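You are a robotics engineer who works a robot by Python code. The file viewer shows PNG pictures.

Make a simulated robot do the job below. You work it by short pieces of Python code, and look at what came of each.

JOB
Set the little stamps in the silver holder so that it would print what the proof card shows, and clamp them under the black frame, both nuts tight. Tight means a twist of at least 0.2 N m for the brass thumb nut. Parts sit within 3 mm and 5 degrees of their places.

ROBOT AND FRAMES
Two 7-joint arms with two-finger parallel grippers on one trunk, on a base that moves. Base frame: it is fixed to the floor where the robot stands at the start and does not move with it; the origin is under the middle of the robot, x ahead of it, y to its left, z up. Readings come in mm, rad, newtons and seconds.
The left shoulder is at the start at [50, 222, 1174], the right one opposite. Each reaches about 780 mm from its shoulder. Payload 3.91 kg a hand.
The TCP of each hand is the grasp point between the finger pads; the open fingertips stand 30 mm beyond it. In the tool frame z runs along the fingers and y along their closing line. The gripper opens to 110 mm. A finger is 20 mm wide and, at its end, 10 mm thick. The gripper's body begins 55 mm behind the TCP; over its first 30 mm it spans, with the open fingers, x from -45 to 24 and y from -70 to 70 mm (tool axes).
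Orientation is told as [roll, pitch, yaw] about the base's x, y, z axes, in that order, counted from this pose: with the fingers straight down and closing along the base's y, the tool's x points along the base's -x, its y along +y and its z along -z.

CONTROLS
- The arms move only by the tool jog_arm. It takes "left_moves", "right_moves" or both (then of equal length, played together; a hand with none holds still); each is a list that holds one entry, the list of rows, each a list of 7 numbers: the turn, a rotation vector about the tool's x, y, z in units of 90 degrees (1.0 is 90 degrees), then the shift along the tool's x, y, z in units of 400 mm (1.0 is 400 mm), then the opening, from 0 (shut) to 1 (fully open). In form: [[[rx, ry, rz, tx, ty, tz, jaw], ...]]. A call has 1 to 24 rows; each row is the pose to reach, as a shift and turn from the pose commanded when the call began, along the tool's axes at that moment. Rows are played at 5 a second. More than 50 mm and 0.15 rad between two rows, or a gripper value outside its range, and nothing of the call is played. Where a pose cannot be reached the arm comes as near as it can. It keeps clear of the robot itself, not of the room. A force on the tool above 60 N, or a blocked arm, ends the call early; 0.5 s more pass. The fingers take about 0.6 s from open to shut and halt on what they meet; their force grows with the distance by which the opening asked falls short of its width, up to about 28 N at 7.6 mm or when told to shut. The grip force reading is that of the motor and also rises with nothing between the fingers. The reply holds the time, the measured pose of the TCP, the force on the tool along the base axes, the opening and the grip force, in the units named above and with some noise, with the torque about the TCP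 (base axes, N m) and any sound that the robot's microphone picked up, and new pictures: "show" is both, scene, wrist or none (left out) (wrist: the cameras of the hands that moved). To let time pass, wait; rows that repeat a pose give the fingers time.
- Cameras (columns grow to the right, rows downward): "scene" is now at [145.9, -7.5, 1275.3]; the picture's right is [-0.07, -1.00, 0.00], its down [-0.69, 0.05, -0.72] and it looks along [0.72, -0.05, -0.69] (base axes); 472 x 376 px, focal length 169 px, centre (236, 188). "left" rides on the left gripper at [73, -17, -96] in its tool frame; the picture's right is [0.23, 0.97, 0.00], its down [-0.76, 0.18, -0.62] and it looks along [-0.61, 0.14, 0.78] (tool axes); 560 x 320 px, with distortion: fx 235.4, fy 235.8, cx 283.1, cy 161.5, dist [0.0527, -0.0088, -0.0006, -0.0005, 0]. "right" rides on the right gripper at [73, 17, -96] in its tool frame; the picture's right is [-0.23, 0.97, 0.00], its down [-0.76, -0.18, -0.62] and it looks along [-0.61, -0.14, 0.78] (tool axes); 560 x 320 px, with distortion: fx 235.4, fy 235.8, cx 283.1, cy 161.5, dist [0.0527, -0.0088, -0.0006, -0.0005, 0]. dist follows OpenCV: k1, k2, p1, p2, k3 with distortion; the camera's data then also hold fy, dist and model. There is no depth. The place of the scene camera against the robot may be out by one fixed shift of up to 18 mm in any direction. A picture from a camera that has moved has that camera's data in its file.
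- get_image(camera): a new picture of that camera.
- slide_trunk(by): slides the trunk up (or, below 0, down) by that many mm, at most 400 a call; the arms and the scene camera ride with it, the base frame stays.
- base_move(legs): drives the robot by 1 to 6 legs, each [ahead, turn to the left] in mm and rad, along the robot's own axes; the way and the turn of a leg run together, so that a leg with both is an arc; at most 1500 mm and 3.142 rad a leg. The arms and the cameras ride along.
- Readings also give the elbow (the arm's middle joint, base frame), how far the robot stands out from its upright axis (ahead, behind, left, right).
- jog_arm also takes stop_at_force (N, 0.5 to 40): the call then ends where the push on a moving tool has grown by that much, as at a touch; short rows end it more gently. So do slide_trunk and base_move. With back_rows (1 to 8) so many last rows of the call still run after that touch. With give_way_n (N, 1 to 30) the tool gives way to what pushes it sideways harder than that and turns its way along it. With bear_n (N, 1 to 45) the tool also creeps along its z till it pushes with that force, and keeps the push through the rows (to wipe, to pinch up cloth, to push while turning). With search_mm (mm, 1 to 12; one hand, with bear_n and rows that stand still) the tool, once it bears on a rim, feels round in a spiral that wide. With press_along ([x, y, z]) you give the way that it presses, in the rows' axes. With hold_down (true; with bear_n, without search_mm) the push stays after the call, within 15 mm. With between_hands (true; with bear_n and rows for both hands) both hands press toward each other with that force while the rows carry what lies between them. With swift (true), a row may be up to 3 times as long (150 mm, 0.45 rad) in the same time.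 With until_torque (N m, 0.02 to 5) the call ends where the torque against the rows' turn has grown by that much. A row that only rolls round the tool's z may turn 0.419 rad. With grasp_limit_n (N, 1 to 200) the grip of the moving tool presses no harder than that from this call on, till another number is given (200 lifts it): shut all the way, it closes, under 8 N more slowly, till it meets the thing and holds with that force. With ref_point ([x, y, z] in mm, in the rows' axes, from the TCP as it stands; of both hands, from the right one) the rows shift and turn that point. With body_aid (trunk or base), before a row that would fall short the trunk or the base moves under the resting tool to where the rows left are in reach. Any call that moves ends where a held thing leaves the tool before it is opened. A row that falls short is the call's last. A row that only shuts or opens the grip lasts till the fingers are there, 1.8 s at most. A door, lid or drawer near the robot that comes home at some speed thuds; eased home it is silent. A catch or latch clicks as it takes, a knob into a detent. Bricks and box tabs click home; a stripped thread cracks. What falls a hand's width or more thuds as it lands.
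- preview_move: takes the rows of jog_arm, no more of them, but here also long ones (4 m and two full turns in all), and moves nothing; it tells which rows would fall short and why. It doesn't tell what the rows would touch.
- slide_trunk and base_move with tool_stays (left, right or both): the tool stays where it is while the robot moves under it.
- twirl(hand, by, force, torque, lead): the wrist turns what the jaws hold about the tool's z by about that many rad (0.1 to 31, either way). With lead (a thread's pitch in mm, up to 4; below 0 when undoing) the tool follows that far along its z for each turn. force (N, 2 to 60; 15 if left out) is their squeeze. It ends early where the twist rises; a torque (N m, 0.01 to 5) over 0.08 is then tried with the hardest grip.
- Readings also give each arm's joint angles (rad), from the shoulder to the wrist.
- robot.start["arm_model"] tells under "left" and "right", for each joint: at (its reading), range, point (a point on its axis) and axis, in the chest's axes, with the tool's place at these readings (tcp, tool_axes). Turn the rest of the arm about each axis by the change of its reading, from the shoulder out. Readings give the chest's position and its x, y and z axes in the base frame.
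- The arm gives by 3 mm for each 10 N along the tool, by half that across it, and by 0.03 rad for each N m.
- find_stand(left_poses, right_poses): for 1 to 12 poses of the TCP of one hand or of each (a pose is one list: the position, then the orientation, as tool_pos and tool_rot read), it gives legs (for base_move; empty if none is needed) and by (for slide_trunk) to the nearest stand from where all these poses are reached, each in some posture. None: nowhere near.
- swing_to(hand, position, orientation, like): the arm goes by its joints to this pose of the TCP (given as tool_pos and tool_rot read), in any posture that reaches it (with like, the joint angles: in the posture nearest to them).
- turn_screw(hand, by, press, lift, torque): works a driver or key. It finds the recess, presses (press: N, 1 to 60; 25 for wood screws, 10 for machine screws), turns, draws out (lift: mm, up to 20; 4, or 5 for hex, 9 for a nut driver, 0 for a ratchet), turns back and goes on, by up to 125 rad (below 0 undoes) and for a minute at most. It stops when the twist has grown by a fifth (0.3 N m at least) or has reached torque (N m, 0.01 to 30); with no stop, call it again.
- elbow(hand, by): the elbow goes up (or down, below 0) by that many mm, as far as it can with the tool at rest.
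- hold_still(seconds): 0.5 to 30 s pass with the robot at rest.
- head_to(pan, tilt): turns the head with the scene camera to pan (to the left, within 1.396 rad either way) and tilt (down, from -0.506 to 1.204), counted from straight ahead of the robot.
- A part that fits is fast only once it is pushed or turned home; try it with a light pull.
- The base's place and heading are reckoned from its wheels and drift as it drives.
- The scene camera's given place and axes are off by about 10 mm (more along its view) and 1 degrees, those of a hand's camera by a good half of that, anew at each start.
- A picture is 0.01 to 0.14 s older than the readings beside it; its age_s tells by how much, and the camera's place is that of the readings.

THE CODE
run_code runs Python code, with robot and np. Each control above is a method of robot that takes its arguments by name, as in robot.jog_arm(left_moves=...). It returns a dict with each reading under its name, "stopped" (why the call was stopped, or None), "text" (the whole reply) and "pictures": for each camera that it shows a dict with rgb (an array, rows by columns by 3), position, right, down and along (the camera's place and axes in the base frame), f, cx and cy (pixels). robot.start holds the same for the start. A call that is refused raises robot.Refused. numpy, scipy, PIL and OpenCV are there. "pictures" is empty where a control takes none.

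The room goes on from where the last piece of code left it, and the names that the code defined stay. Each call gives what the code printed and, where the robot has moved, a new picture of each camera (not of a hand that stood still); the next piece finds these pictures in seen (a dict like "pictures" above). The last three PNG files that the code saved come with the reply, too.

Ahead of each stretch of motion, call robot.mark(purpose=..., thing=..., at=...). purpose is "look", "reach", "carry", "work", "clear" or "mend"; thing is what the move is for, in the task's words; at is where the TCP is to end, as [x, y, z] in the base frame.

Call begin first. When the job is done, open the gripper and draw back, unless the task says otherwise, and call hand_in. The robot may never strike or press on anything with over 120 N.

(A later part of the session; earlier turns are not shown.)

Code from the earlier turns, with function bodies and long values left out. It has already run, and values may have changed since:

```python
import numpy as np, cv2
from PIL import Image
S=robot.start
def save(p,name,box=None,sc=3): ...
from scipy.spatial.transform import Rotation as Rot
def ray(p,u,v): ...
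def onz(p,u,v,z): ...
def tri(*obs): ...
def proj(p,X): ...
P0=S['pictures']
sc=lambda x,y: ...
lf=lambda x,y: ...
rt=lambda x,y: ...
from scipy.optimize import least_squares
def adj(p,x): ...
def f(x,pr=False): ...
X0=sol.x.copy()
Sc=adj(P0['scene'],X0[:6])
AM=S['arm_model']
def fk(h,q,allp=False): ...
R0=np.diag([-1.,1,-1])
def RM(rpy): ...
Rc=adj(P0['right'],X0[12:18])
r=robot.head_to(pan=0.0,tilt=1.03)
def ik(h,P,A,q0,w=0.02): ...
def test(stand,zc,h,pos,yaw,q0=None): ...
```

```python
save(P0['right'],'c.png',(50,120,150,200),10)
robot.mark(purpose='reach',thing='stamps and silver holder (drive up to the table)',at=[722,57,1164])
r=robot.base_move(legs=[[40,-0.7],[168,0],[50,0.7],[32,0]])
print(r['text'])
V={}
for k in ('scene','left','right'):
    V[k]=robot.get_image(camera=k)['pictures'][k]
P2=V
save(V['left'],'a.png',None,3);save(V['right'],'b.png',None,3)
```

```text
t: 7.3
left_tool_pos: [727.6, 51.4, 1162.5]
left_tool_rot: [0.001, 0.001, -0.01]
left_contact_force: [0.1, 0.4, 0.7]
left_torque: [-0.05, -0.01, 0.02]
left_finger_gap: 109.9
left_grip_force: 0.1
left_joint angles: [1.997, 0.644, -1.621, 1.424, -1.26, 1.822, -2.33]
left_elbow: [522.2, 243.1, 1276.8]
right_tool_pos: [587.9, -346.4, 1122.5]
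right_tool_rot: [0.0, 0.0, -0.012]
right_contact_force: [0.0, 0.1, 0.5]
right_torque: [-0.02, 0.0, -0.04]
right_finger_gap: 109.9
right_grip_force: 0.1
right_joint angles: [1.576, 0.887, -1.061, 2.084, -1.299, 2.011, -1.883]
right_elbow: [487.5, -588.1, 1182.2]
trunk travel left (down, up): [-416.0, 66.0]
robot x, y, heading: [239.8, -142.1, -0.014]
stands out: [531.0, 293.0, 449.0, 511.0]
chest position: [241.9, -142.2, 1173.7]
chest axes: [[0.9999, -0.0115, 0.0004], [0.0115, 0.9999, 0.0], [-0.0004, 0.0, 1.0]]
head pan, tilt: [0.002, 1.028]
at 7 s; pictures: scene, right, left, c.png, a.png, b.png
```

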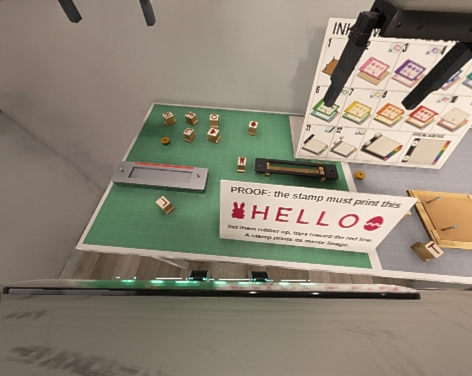

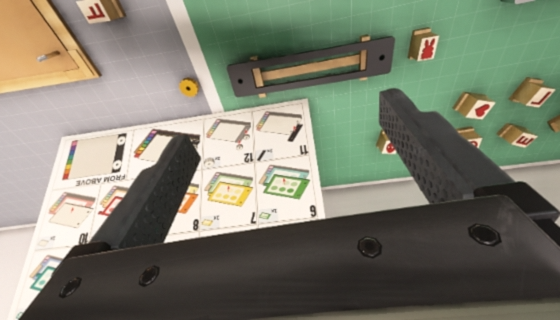

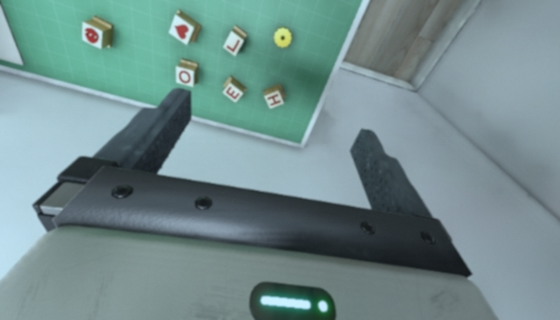

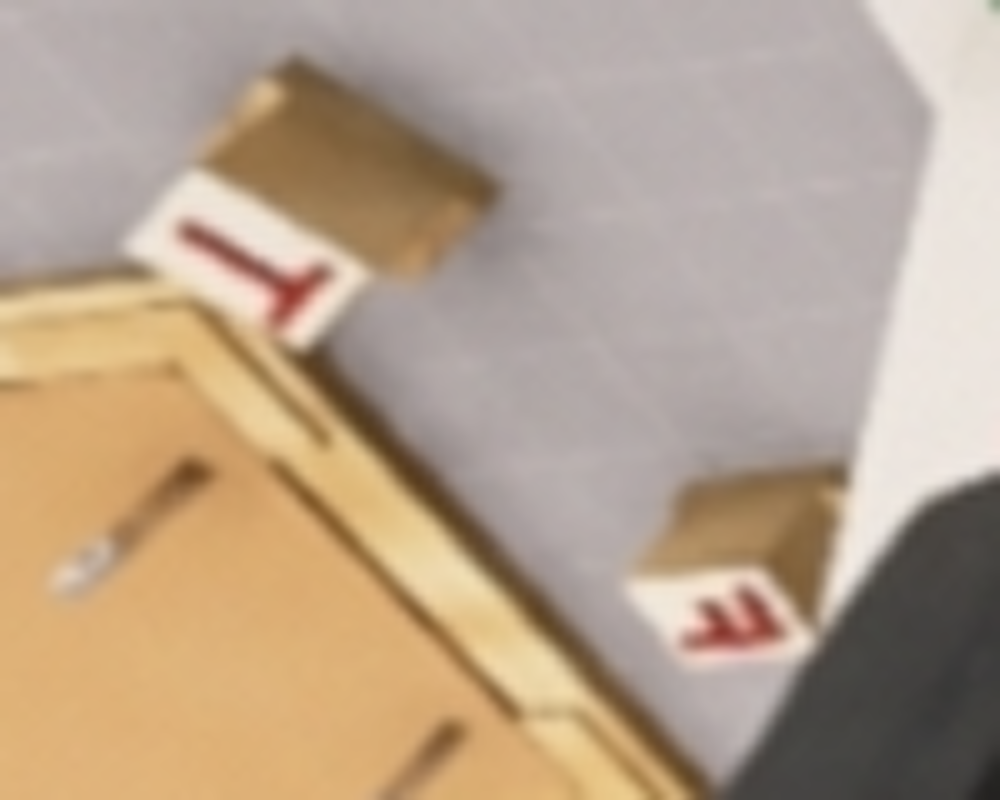

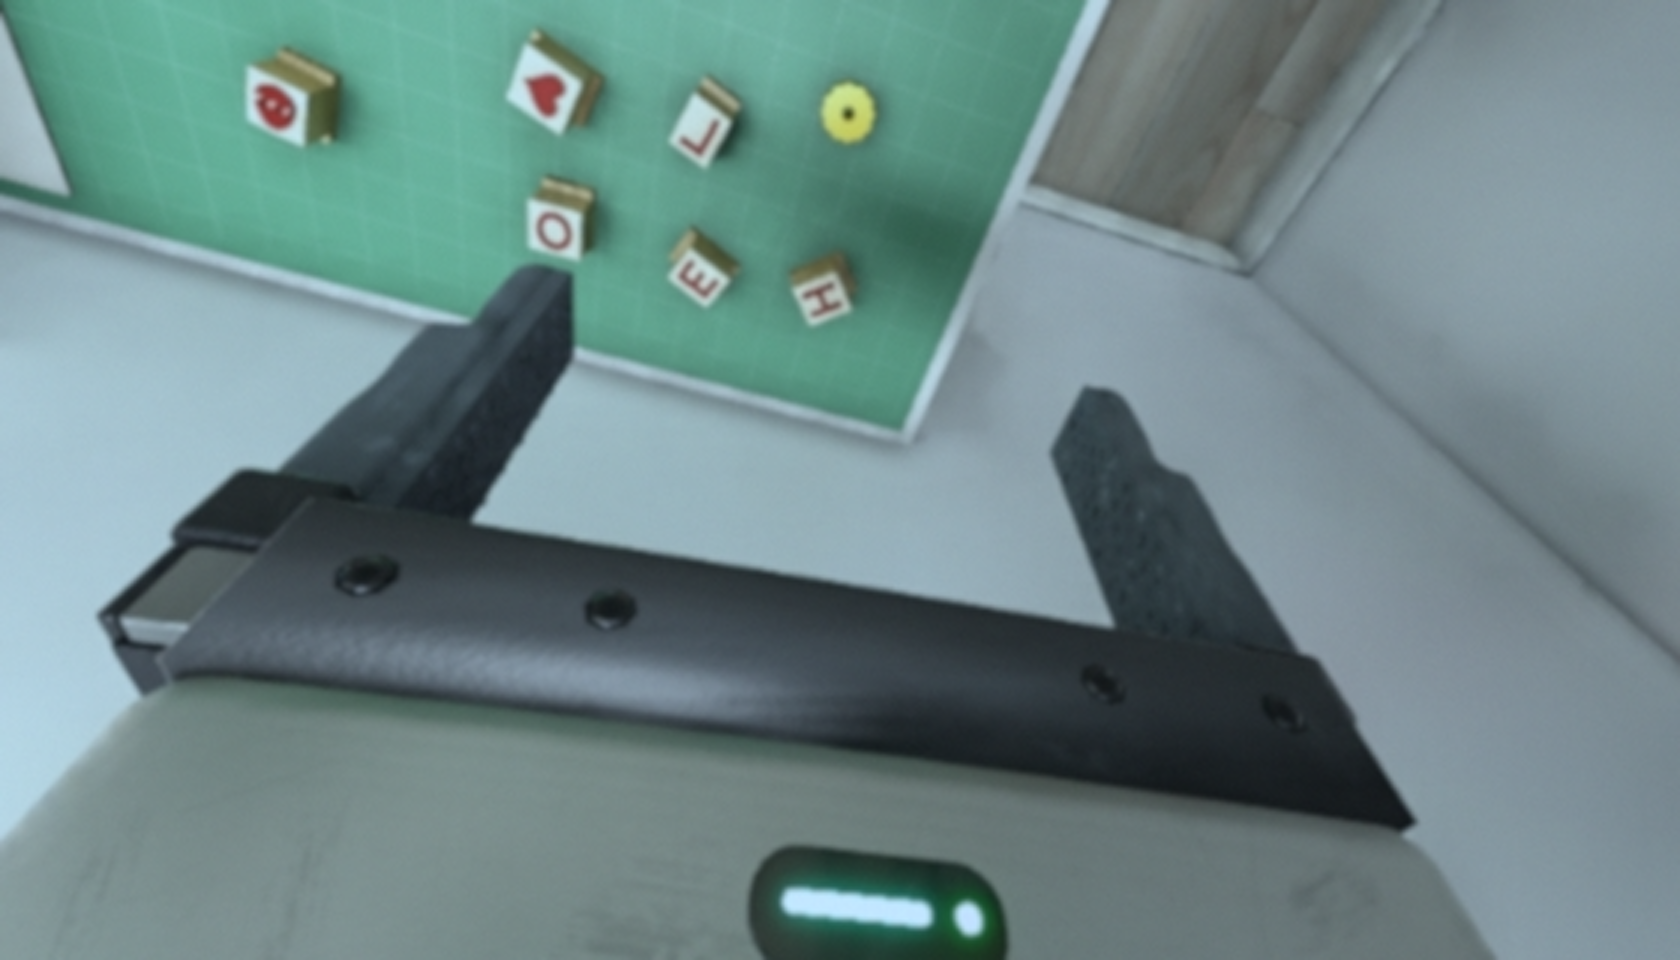

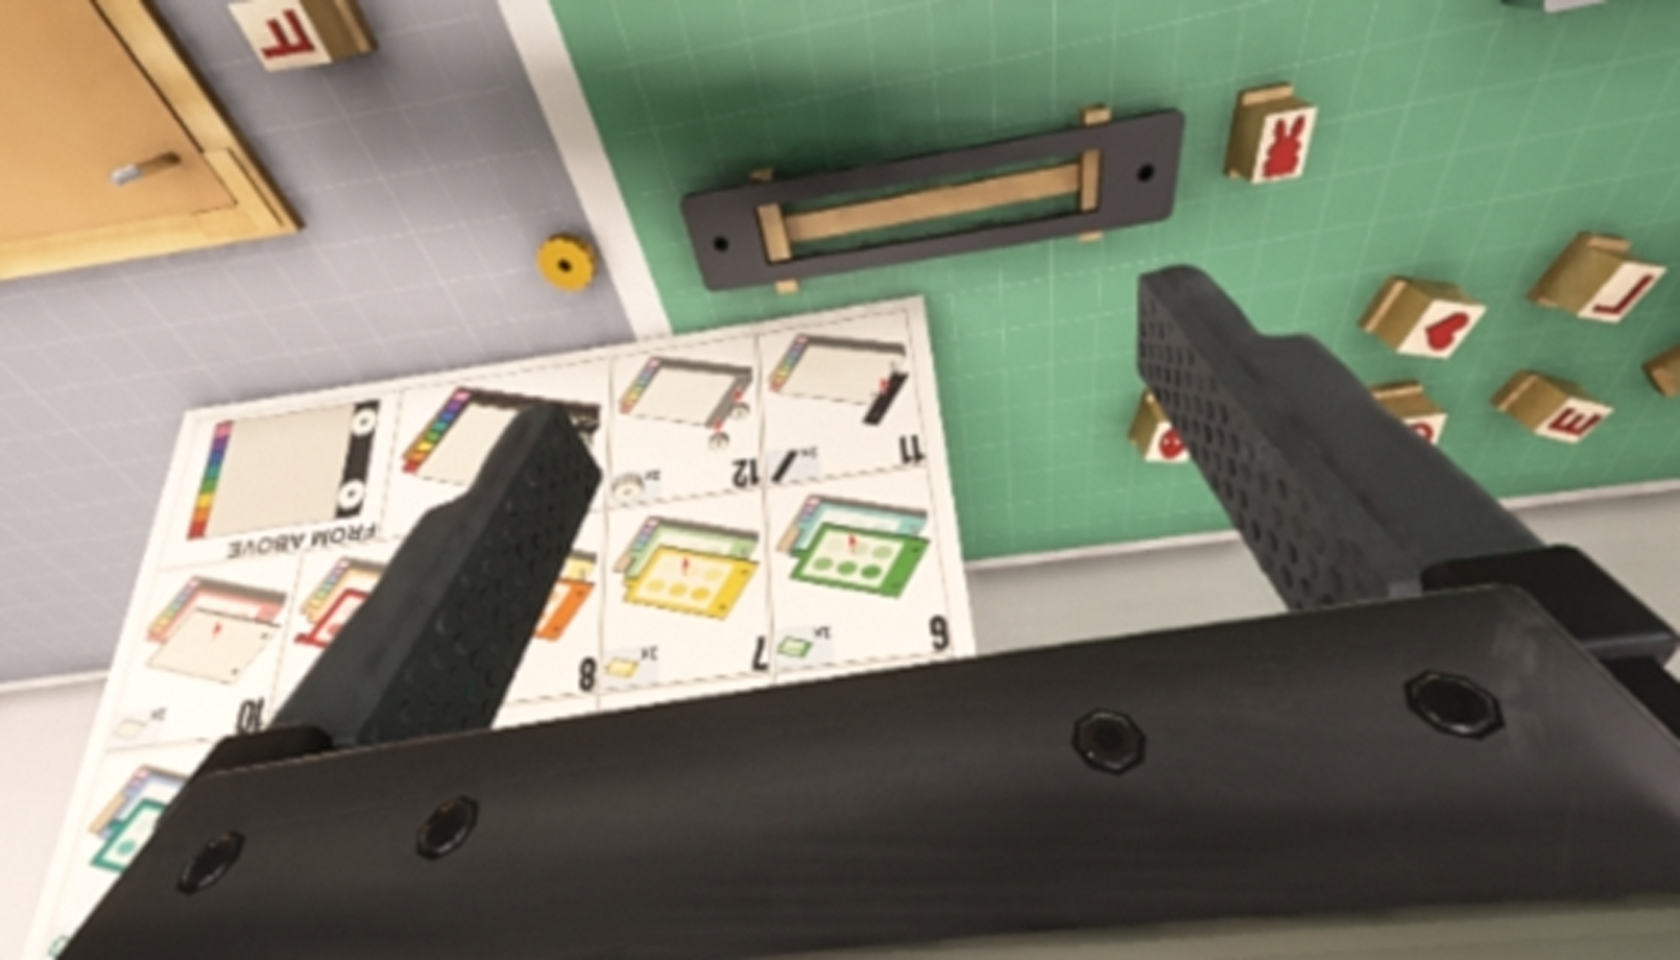

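```python
def grab(cam,n=6):
    rs=[robot.get_image(camera=cam) for _ in range(n)]
    ps=[x['pictures'][cam] for x in rs]
    p=dict(ps[0]);p['rgb']=np.mean([q['rgb'].astype(np.float32) for q in ps],0).round().astype(np.uint8)
    for k in ('position','right','down','along'): p[k]=np.mean([q[k] for q in ps],0)
    p['sd']=np.std([q['position'] for q in ps],0);p['cam']=cam;p['raw']=rs[-1]
    return p
P2={k:grab(k) for k in ('scene','left','right')}
for k in P2: print(k,P2[k]['position'],P2[k]['sd'])
print(P2['left']['raw'].keys(),P2['left']['raw']['text'])
def top(p,cx,cy,z,hx,hy,s=8,grid=10):
    xs=cx+hx-(np.arange(int(2*hx*s))+.5)/s; ys=cy+hy-(np.arange(int(2*hy*s))+.5)/s
    Y,X=np.meshgrid(ys,xs)
    uv=projf(p,np.stack([X.ravel(),Y.ravel(),np.full(X.size,z)],1)).reshape(*X.shape,2).astype(np.float32)
    im=cv2.remap(p['rgb'],uv[...,0],uv[...,1],cv2.INTER_CUBIC)
    if grid:
        for x in np.arange(np.ceil((cx-hx)/grid)*grid,cx+hx,grid):
            v=int((cx+hx-x)*s);cv2.putText(im,'%d'%x,(0,v+4),0,.4,(0,0,255),1)
            for y in np.arange(np.ceil((cy-hy)/grid)*grid,cy+hy,grid):
                cv2.circle(im,(int((cy+hy-y)*s),v),1,(0,0,255),-1)
        for y in np.arange(np.ceil((cy-hy)/grid)*grid,cy+hy,grid):
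            cv2.putText(im,'%d'%y,(int((cy+hy-y)*s)-12,12),0,.4,(0,0,255),1)
    return im
def projf(p,X):
    X=np.atleast_2d(X)-np.array(p['position'])
    z=X@np.array(p['along']);x=X@np.array(p['right'])/z;y=X@np.array(p['down'])/z
    if 'dist' in p:
        k1,k2,p1,p2,k3=p['dist'];r2=np.minimum(x*x+y*y,4);k=1+k1*r2+k2*r2*r2
        x,y=x*k+2*p1*x*y+p2*(r2+2*x*x),y*k+p1*(r2+2*y*y)+2*p2*x*y
    return np.stack([p['f']*x+p['cx'],p.get('fy',p['f'])*y+p['cy']],1)
def sv(im,n): Image.fromarray(im).save(n)
save(P2['left'],'a.png',(70,0,310,120),7)
save(P2['right'],'b.png',(360,0,560,160),7)
save(P2['scene'],'c.png',(100,100,380,225),6)
```

```text
scene [ 366.5 -142.4 1250. ] [0. 0. 0.]
left [ 654.3   36.  1259.6] [0. 0. 0.]
right [ 516.  -329.5 1217.1] [0. 0. 0.]
dict_keys(['stopped', 'text', 'taken', 'pictures']) taken
at 7 s; pictures: a.png, b.png, c.png
```

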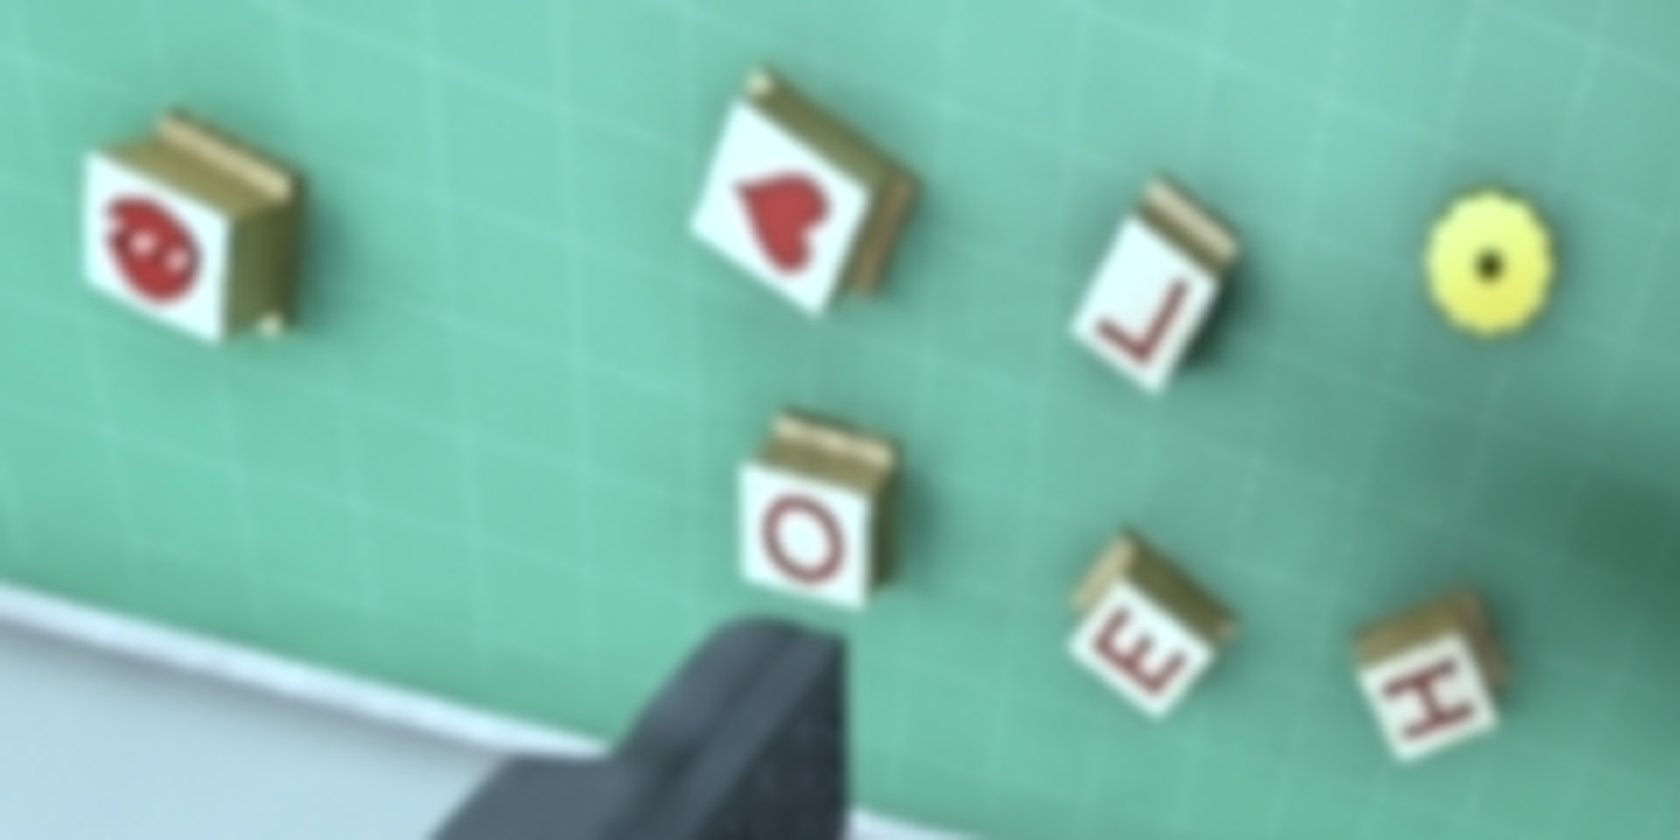

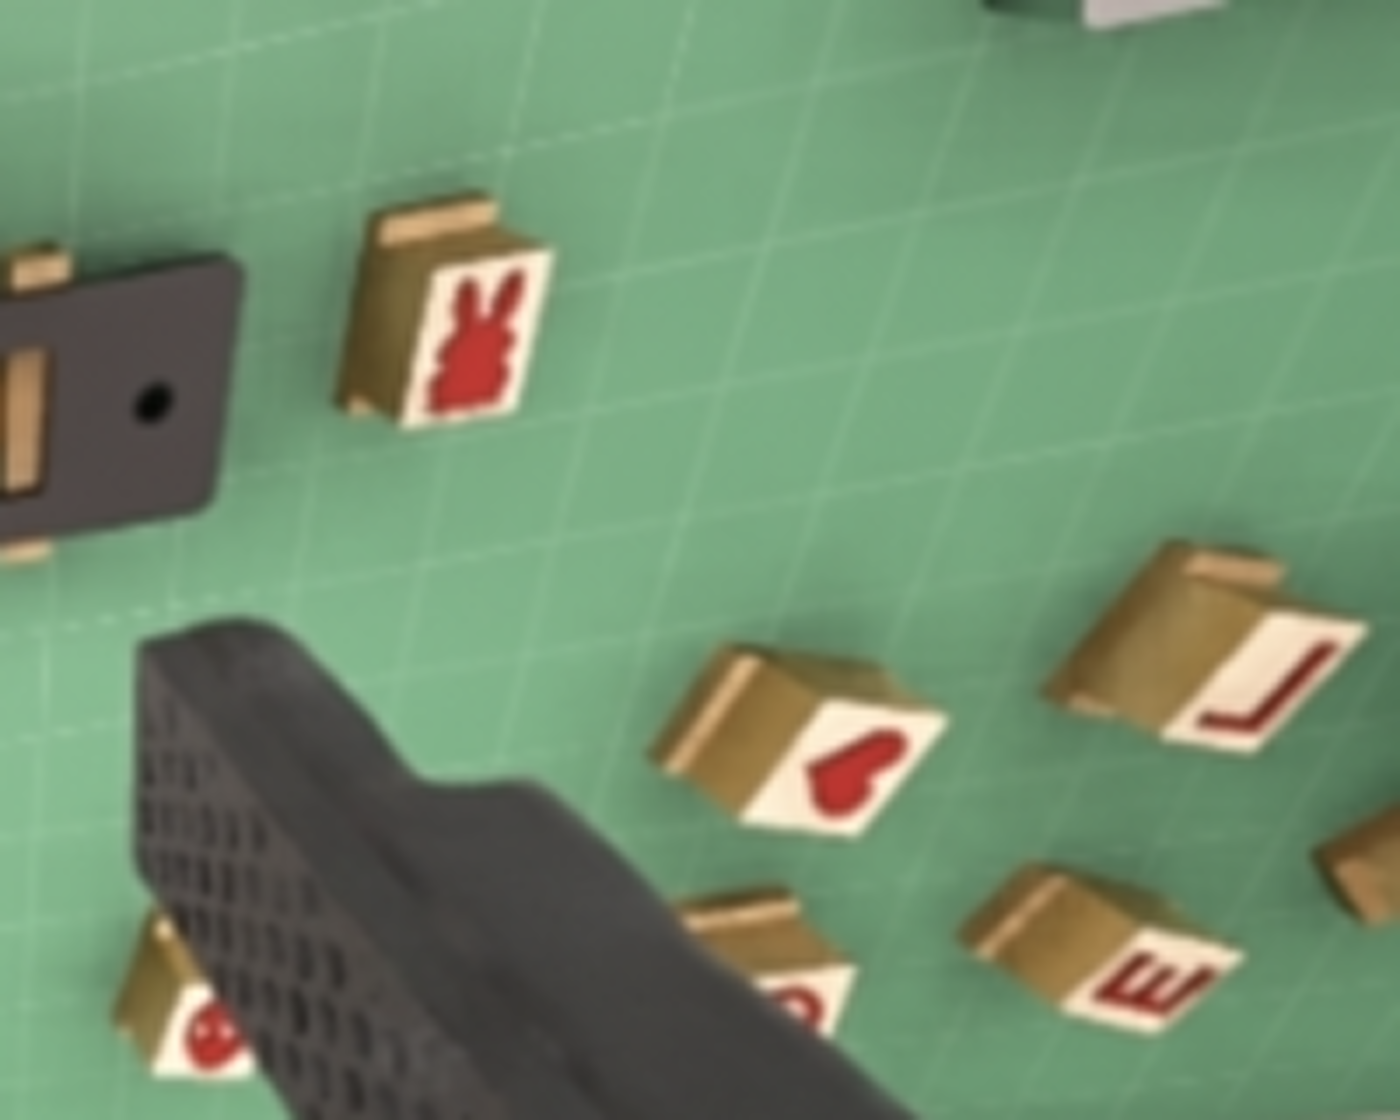

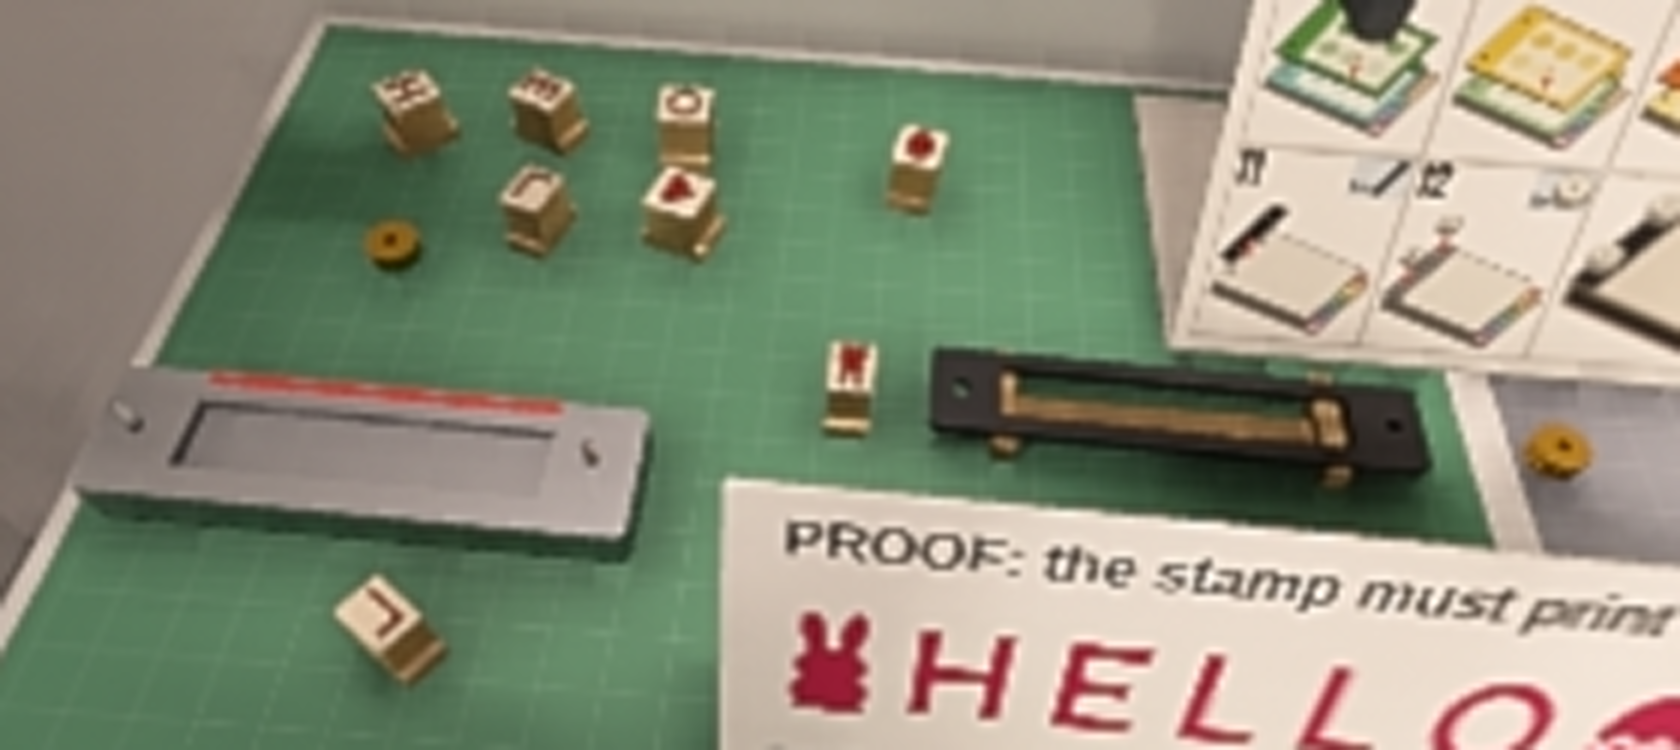

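```python
l2=lambda x,y:('left',(x+.5)/7-.5+70,(y+.5)/7-.5)
r2=lambda x,y:('right',(x+.5)/7-.5+360,(y+.5)/7-.5)
r3=lambda x,y:('right',(x+.5)/3-.5,(y+.5)/3-.5)
l3=lambda x,y:('left',(x+.5)/3-.5,(y+.5)/3-.5)
s2=lambda x,y:('scene',(x+.5)/6-.5+100,(y+.5)/6-.5+100)
ob=[('top',[l2(738,98),r2(822,698)]),('top',[l2(870,190),r2(949,715)]),('top',[l2(820,316),r2(860,838)]),('top',[l2(690,228),r2(740,823)]),
('top',[l2(1135,214),r2(1268,609)]),('top',[l2(1220,280),r2(1369,625)]),('top',[l2(1155,393),r2(1255,752)]),('top',[l2(1070,327),r2(1162,738)]),
('top',[l2(1128,582),r2(1138,928)]),('top',[l2(1215,654),r2(1245,955)]),('top',[l2(1158,719),r2(1155,1034)]),('top',[l2(1068,650),r2(1060,1010)]),
('top',[l2(872,490),r2(857,965)]),('top',[l2(83,282),r2(152,1076)]),
('top',[l2(805,536),s2(686,101)]),('top',[l2(154,249),s2(920,144)]),('top',[l2(1429,700),s2(407,91)]),('top',[l2(1142,652),r2(1150,983),s2(541,88)]),('top',[l2(1145,304),r2(1263,682),s2(533,186)]),('top',[l2(780,209),r2(843,770),s2(679,190)]),('top',[r2(477,340),s2(852,365)]),
('nut',[l2(1490,266),s2(391,240)]),('nut',[r3(564,265),s2(1563,444)]),('fr',[r2(153,402),s2(961,386)]),('fr',[r3(720,243),s2(1394,425)]),('tb',[l3(903,431),s2(328,27)]),('tb',[r3(922,296),s2(1172,346),l3(70,194)])]
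cl=['top','nut','fr','tb']
def f(x,pr=False):
    m={k:adj(P2[k],x[6*i:6*i+6]) for i,k in enumerate(['scene','left','right'])}
    r=[]
    for i,(c,o) in enumerate(ob):
        X=np.r_[x[22+2*i:24+2*i],x[18+cl.index(c)]]
        e=[(projf(m[k],X)[0]-[u,v]) for k,u,v in o]
        if pr: print(c,X,np.ravel(e))
        r+=list(np.ravel(e)/0.3)
    s=np.array([15]*3+[.017]*3+([3.5]*3+[.006]*3)*2)
    return np.r_[r,x[:18]/s]
x0=np.r_[np.zeros(18),890,870,875,862,np.ravel([onz(P2[o[0][0]],*o[0][1:],885)[:2] for c,o in ob])]
sol=least_squares(f,x0,x_scale='jac');print(sol.x[:18].reshape(3,6)*[1,1,1,57,57,57],sol.x[18:22]);f(sol.x,True)
X2=sol.x.copy();C2={k:adj(P2[k],X2[6*i:6*i+6]) for i,k in enumerate(['scene','left','right'])}
sv(top(C2['left'],770,-65,X2[18],75,165,5,20),'a.png')
sv(top(C2['right'],640,-330,X2[20],70,190,4.4,20),'b.png')
sv(top(C2['scene'],570,35,X2[21]+20,80,140,5,20),'c.png')
```

```text
[[ 22.86 -18.59  57.67   1.56  12.05   6.44]
 [ 51.38 -67.29  27.91  17.92   7.07   3.06]
 [-52.63  68.3  -31.05  -7.07  -6.64   0.85]] [806.77 777.77 848.09 376.66]
top [744.56 -34.74 806.77] [ 0.83  0.33 -1.01 -0.87]
top [755.5   -6.51 806.77] [ 0.84  0.08 -0.81 -0.45]
top [786.3  -15.74 806.77] [ 1.37  0.93 -1.68 -1.96]
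top [774.71 -44.27 806.77] [ 1.15  1.43 -1.88 -2.8 ]
top [744.61  50.38 806.77] [-1.77 -1.36  1.82  2.41]
top [753.91  72.17 806.77] [-2.43 -1.7   2.25  2.96]
top [783.61  63.12 806.77] [-0.36 -1.32  0.68  1.88]
top [773.5   41.09 806.77] [ 0.29 -0.68  0.01  0.85]
top [835.28  61.45 806.77] [-0.95 -0.48  0.84  0.96]
top [850.5   89.05 806.77] [-0.82 -1.01  0.81  1.58]
top [873.59  78.04 806.77] [ 0.4  -0.24 -0.24  0.19]
top [858.03  51.09 806.77] [ 0.95  0.33 -0.84 -0.78]
top [827.1   -3.41 806.77] [ 0.51  1.99 -1.12 -3.22]
top [ 822.45 -166.79  806.77] [ -4.34   6.43   3.97 -10.79]
top [837.27 -19.16 806.77] [ 0.5  -0.55  0.98 -1.29]
top [ 803.7  -148.89  806.77] [-1.3   0.61 -3.69  0.97]
top [851.15 161.19 806.77] [ 0.93 -2.32  1.23 -5.06]
top [852.58  70.27 806.77] [ 0.33 -1.14  0.66 -0.31  2.32 -3.64]
top [763.72  57.49 806.77] [-0.55 -1.14  1.71  1.96  2.62 -0.15]
top [765.09 -24.99 806.77] [ 1.38  0.8  -1.33 -1.61  0.94  0.22]
top [ 645.21 -123.96  806.77] [-1.02  1.15 -3.46  3.16]
nut [737.96 160.37 777.77] [ 0.26 -0.01  0.45 -0.04]
nut [ 649.49 -535.32  777.77] [1.7  0.35 2.21 1.86]
fr [ 624.41 -193.04  848.09] [0.24 0.48 0.27 1.15]
fr [ 620.16 -400.94  848.09] [-0.    0.59 -0.27  1.15]
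tb [1218.75  534.49  376.66] [0.21 5.42 0.21 8.16]
tb [ 981.78 -400.29  376.66] [-9.03  7.86 -5.8  -6.91  4.03 -6.95]
at 7 s; pictures: a.png, b.png, c.png
```

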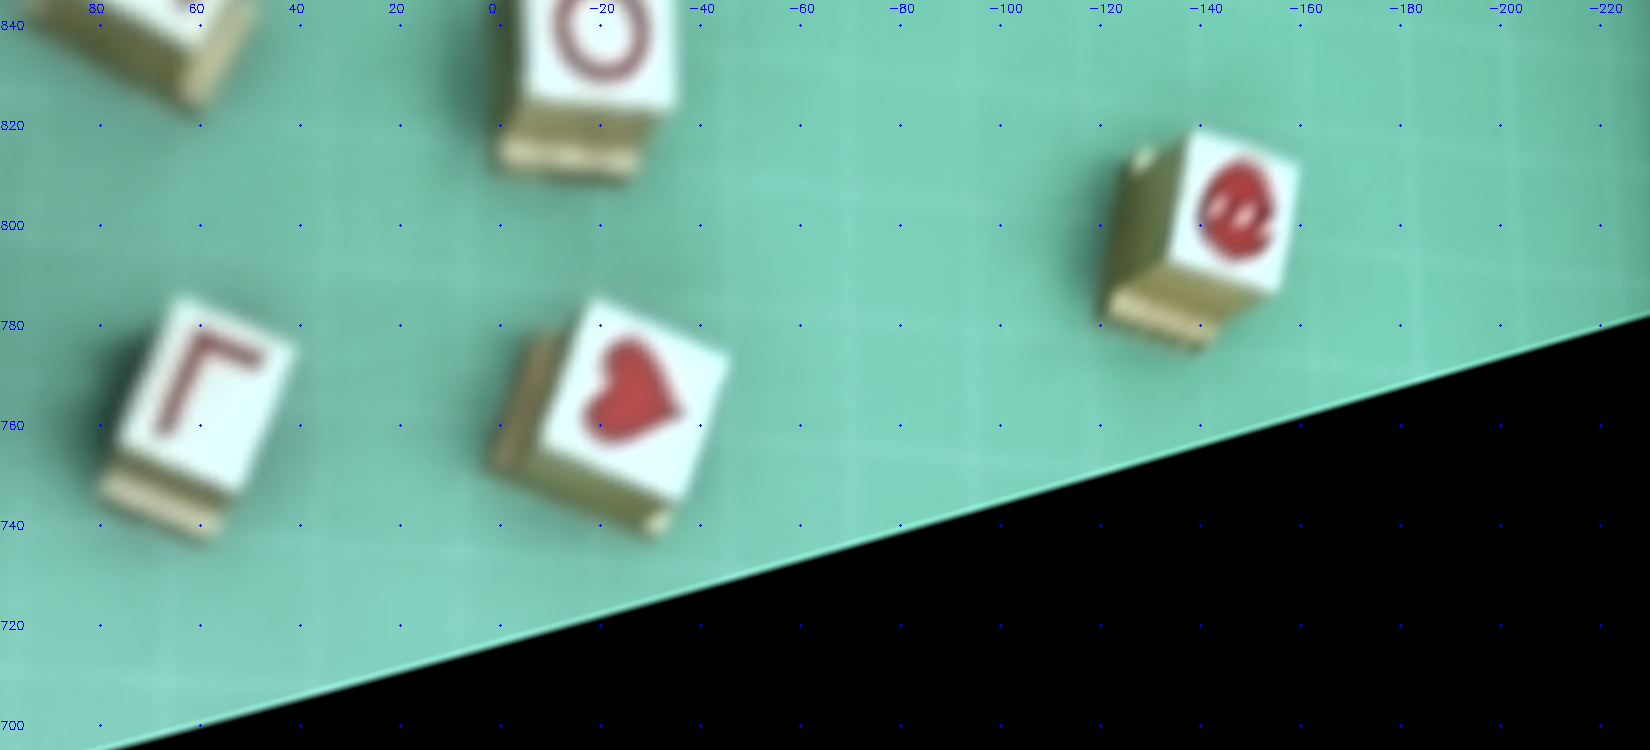

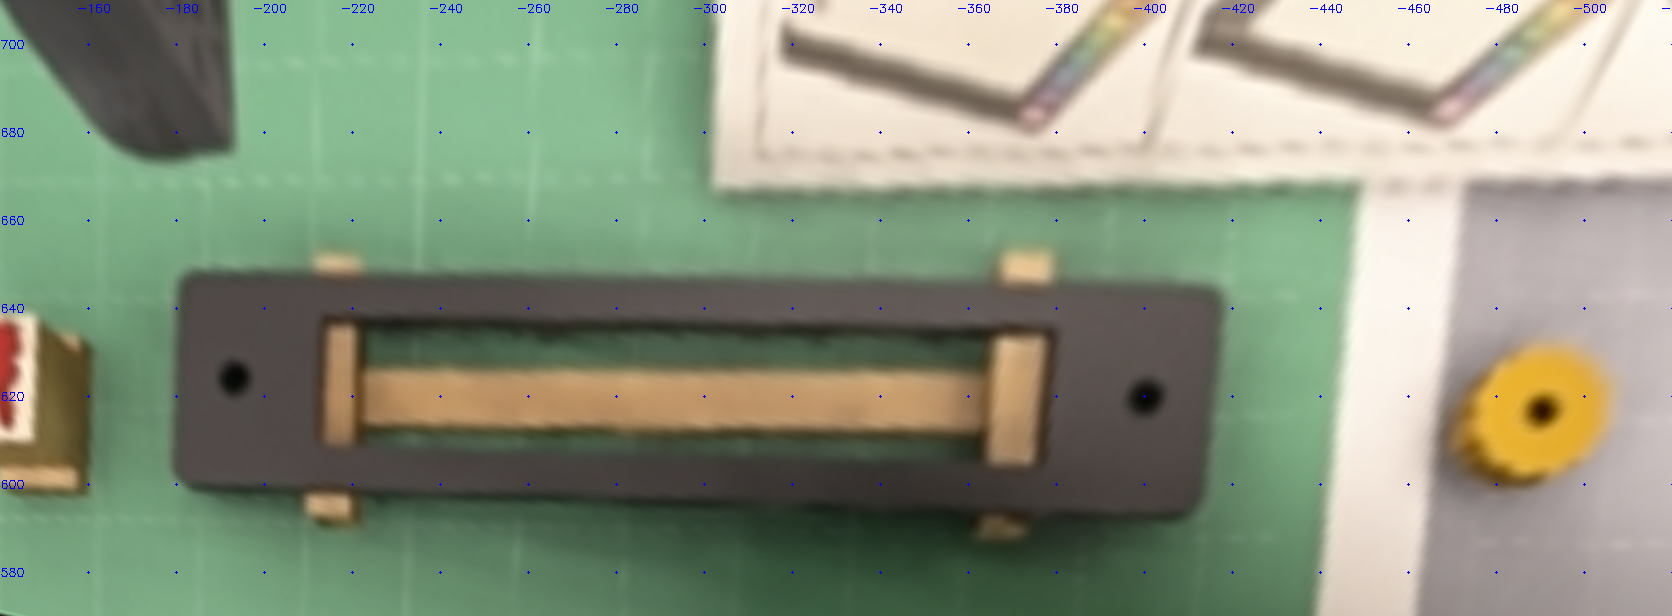

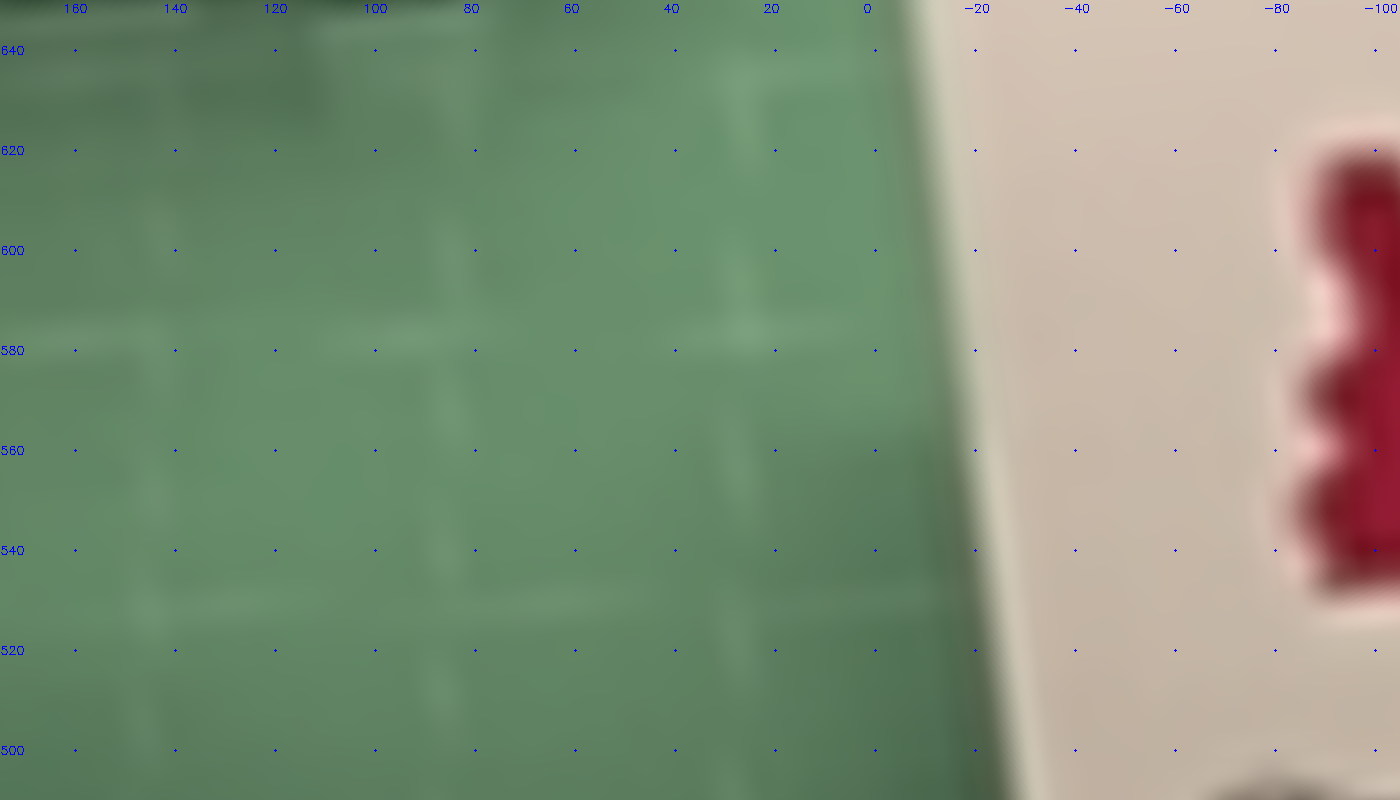

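```python
ob[-1]=('tb',[r3(922,296),s2(1172,346)])
sol=least_squares(f,x0,x_scale='jac');print(sol.x[:18].reshape(3,6)*[1,1,1,57,57,57],sol.x[18:22]);f(sol.x,True)
X2=sol.x.copy();C2={k:adj(P2[k],X2[6*i:6*i+6]) for i,k in enumerate(['scene','left','right'])}
sv(top(C2['left'],770,-65,X2[18],75,165,5,20),'a.png')
sv(top(C2['right'],640,-330,X2[20],70,190,4.4,20),'b.png')
sv(top(C2['scene'],570,35,X2[21]+20,80,140,5,20),'c.png')
```

```text
[[-14.76  -3.58 -13.22  -1.81   0.92   0.37]
 [ -2.93  -0.2    6.82  -0.19   0.1    0.15]
 [  3.73   0.4   -6.1    0.08   0.02  -0.4 ]] [887.88 869.99 873.06 859.88]
top [729.31 -97.46 887.88] [-0.33 -0.21  0.47  0.44]
top [739.14 -73.15 887.88] [-0.13 -0.03  0.15  0.1 ]
top [764.75 -83.21 887.88] [ 0.24  0.03 -0.26 -0.13]
top [ 754.47 -107.79  887.88] [ 0.16  0.06 -0.2  -0.15]
top [731.01 -22.13 887.88] [-0.4  -0.14  0.42  0.32]
top [738.88  -3.61 887.88] [ 0.04 -0.   -0.04 -0.01]
top [763.24 -13.94 887.88] [ 0.61 -0.08 -0.49 -0.08]
top [754.76 -32.55 887.88] [ 0.44  0.08 -0.44 -0.26]
top [805.78 -18.85 887.88] [-0.97 -0.08  0.88  0.4 ]
top [818.18   3.94 887.88] [-0.09  0.06  0.05 -0.05]
top [837.32  -7.14 887.88] [ 0.28 -0.02 -0.23 -0.05]
top [824.74 -29.36 887.88] [ 0.29 -0.07 -0.23  0.  ]
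top [799.16 -74.84 887.88] [-0.62  0.55  0.35 -0.55]
top [ 793.78 -226.15  887.88] [ 0.1  -0.13 -0.06  0.17]
top [812.15 -88.8  887.88] [-0.1   0.14 -0.16  0.4 ]
top [ 784.13 -211.05  887.88] [0.04 0.04 0.11 0.18]
top [817.69  55.86 887.88] [ 0.08 -0.09  0.12 -0.26]
top [821.5  -12.78 887.88] [ 0.01  0.01  0.   -0.    0.02  0.02]
top [746.81 -18.07 887.88] [ 0.17  0.   -0.23 -0.02 -0.23  0.16]
top [746.75 -90.29 887.88] [ 0.08  0.03 -0.04 -0.04  0.13  0.07]
top [ 639.31 -172.95  887.88] [ 0.01 -0.02  0.04 -0.07]
nut [727.34  50.85 869.99] [0.16 0.01 0.31 0.02]
nut [ 615.54 -496.94  869.99] [ 0.16 -0.04  0.3  -0.05]
fr [ 640.26 -223.18  873.06] [-0.05 -0.01 -0.09 -0.02]
fr [ 622.44 -418.69  873.06] [ 0.01 -0.03  0.03 -0.07]
tb [911.2  130.17 859.88] [-0.08 -0.11 -0.15 -0.26]
tb [ 677.86 -330.34  859.88] [-0.25 -0.04 -0.45 -0.1 ]
at 7 s; pictures: a.png, b.png, c.png
```

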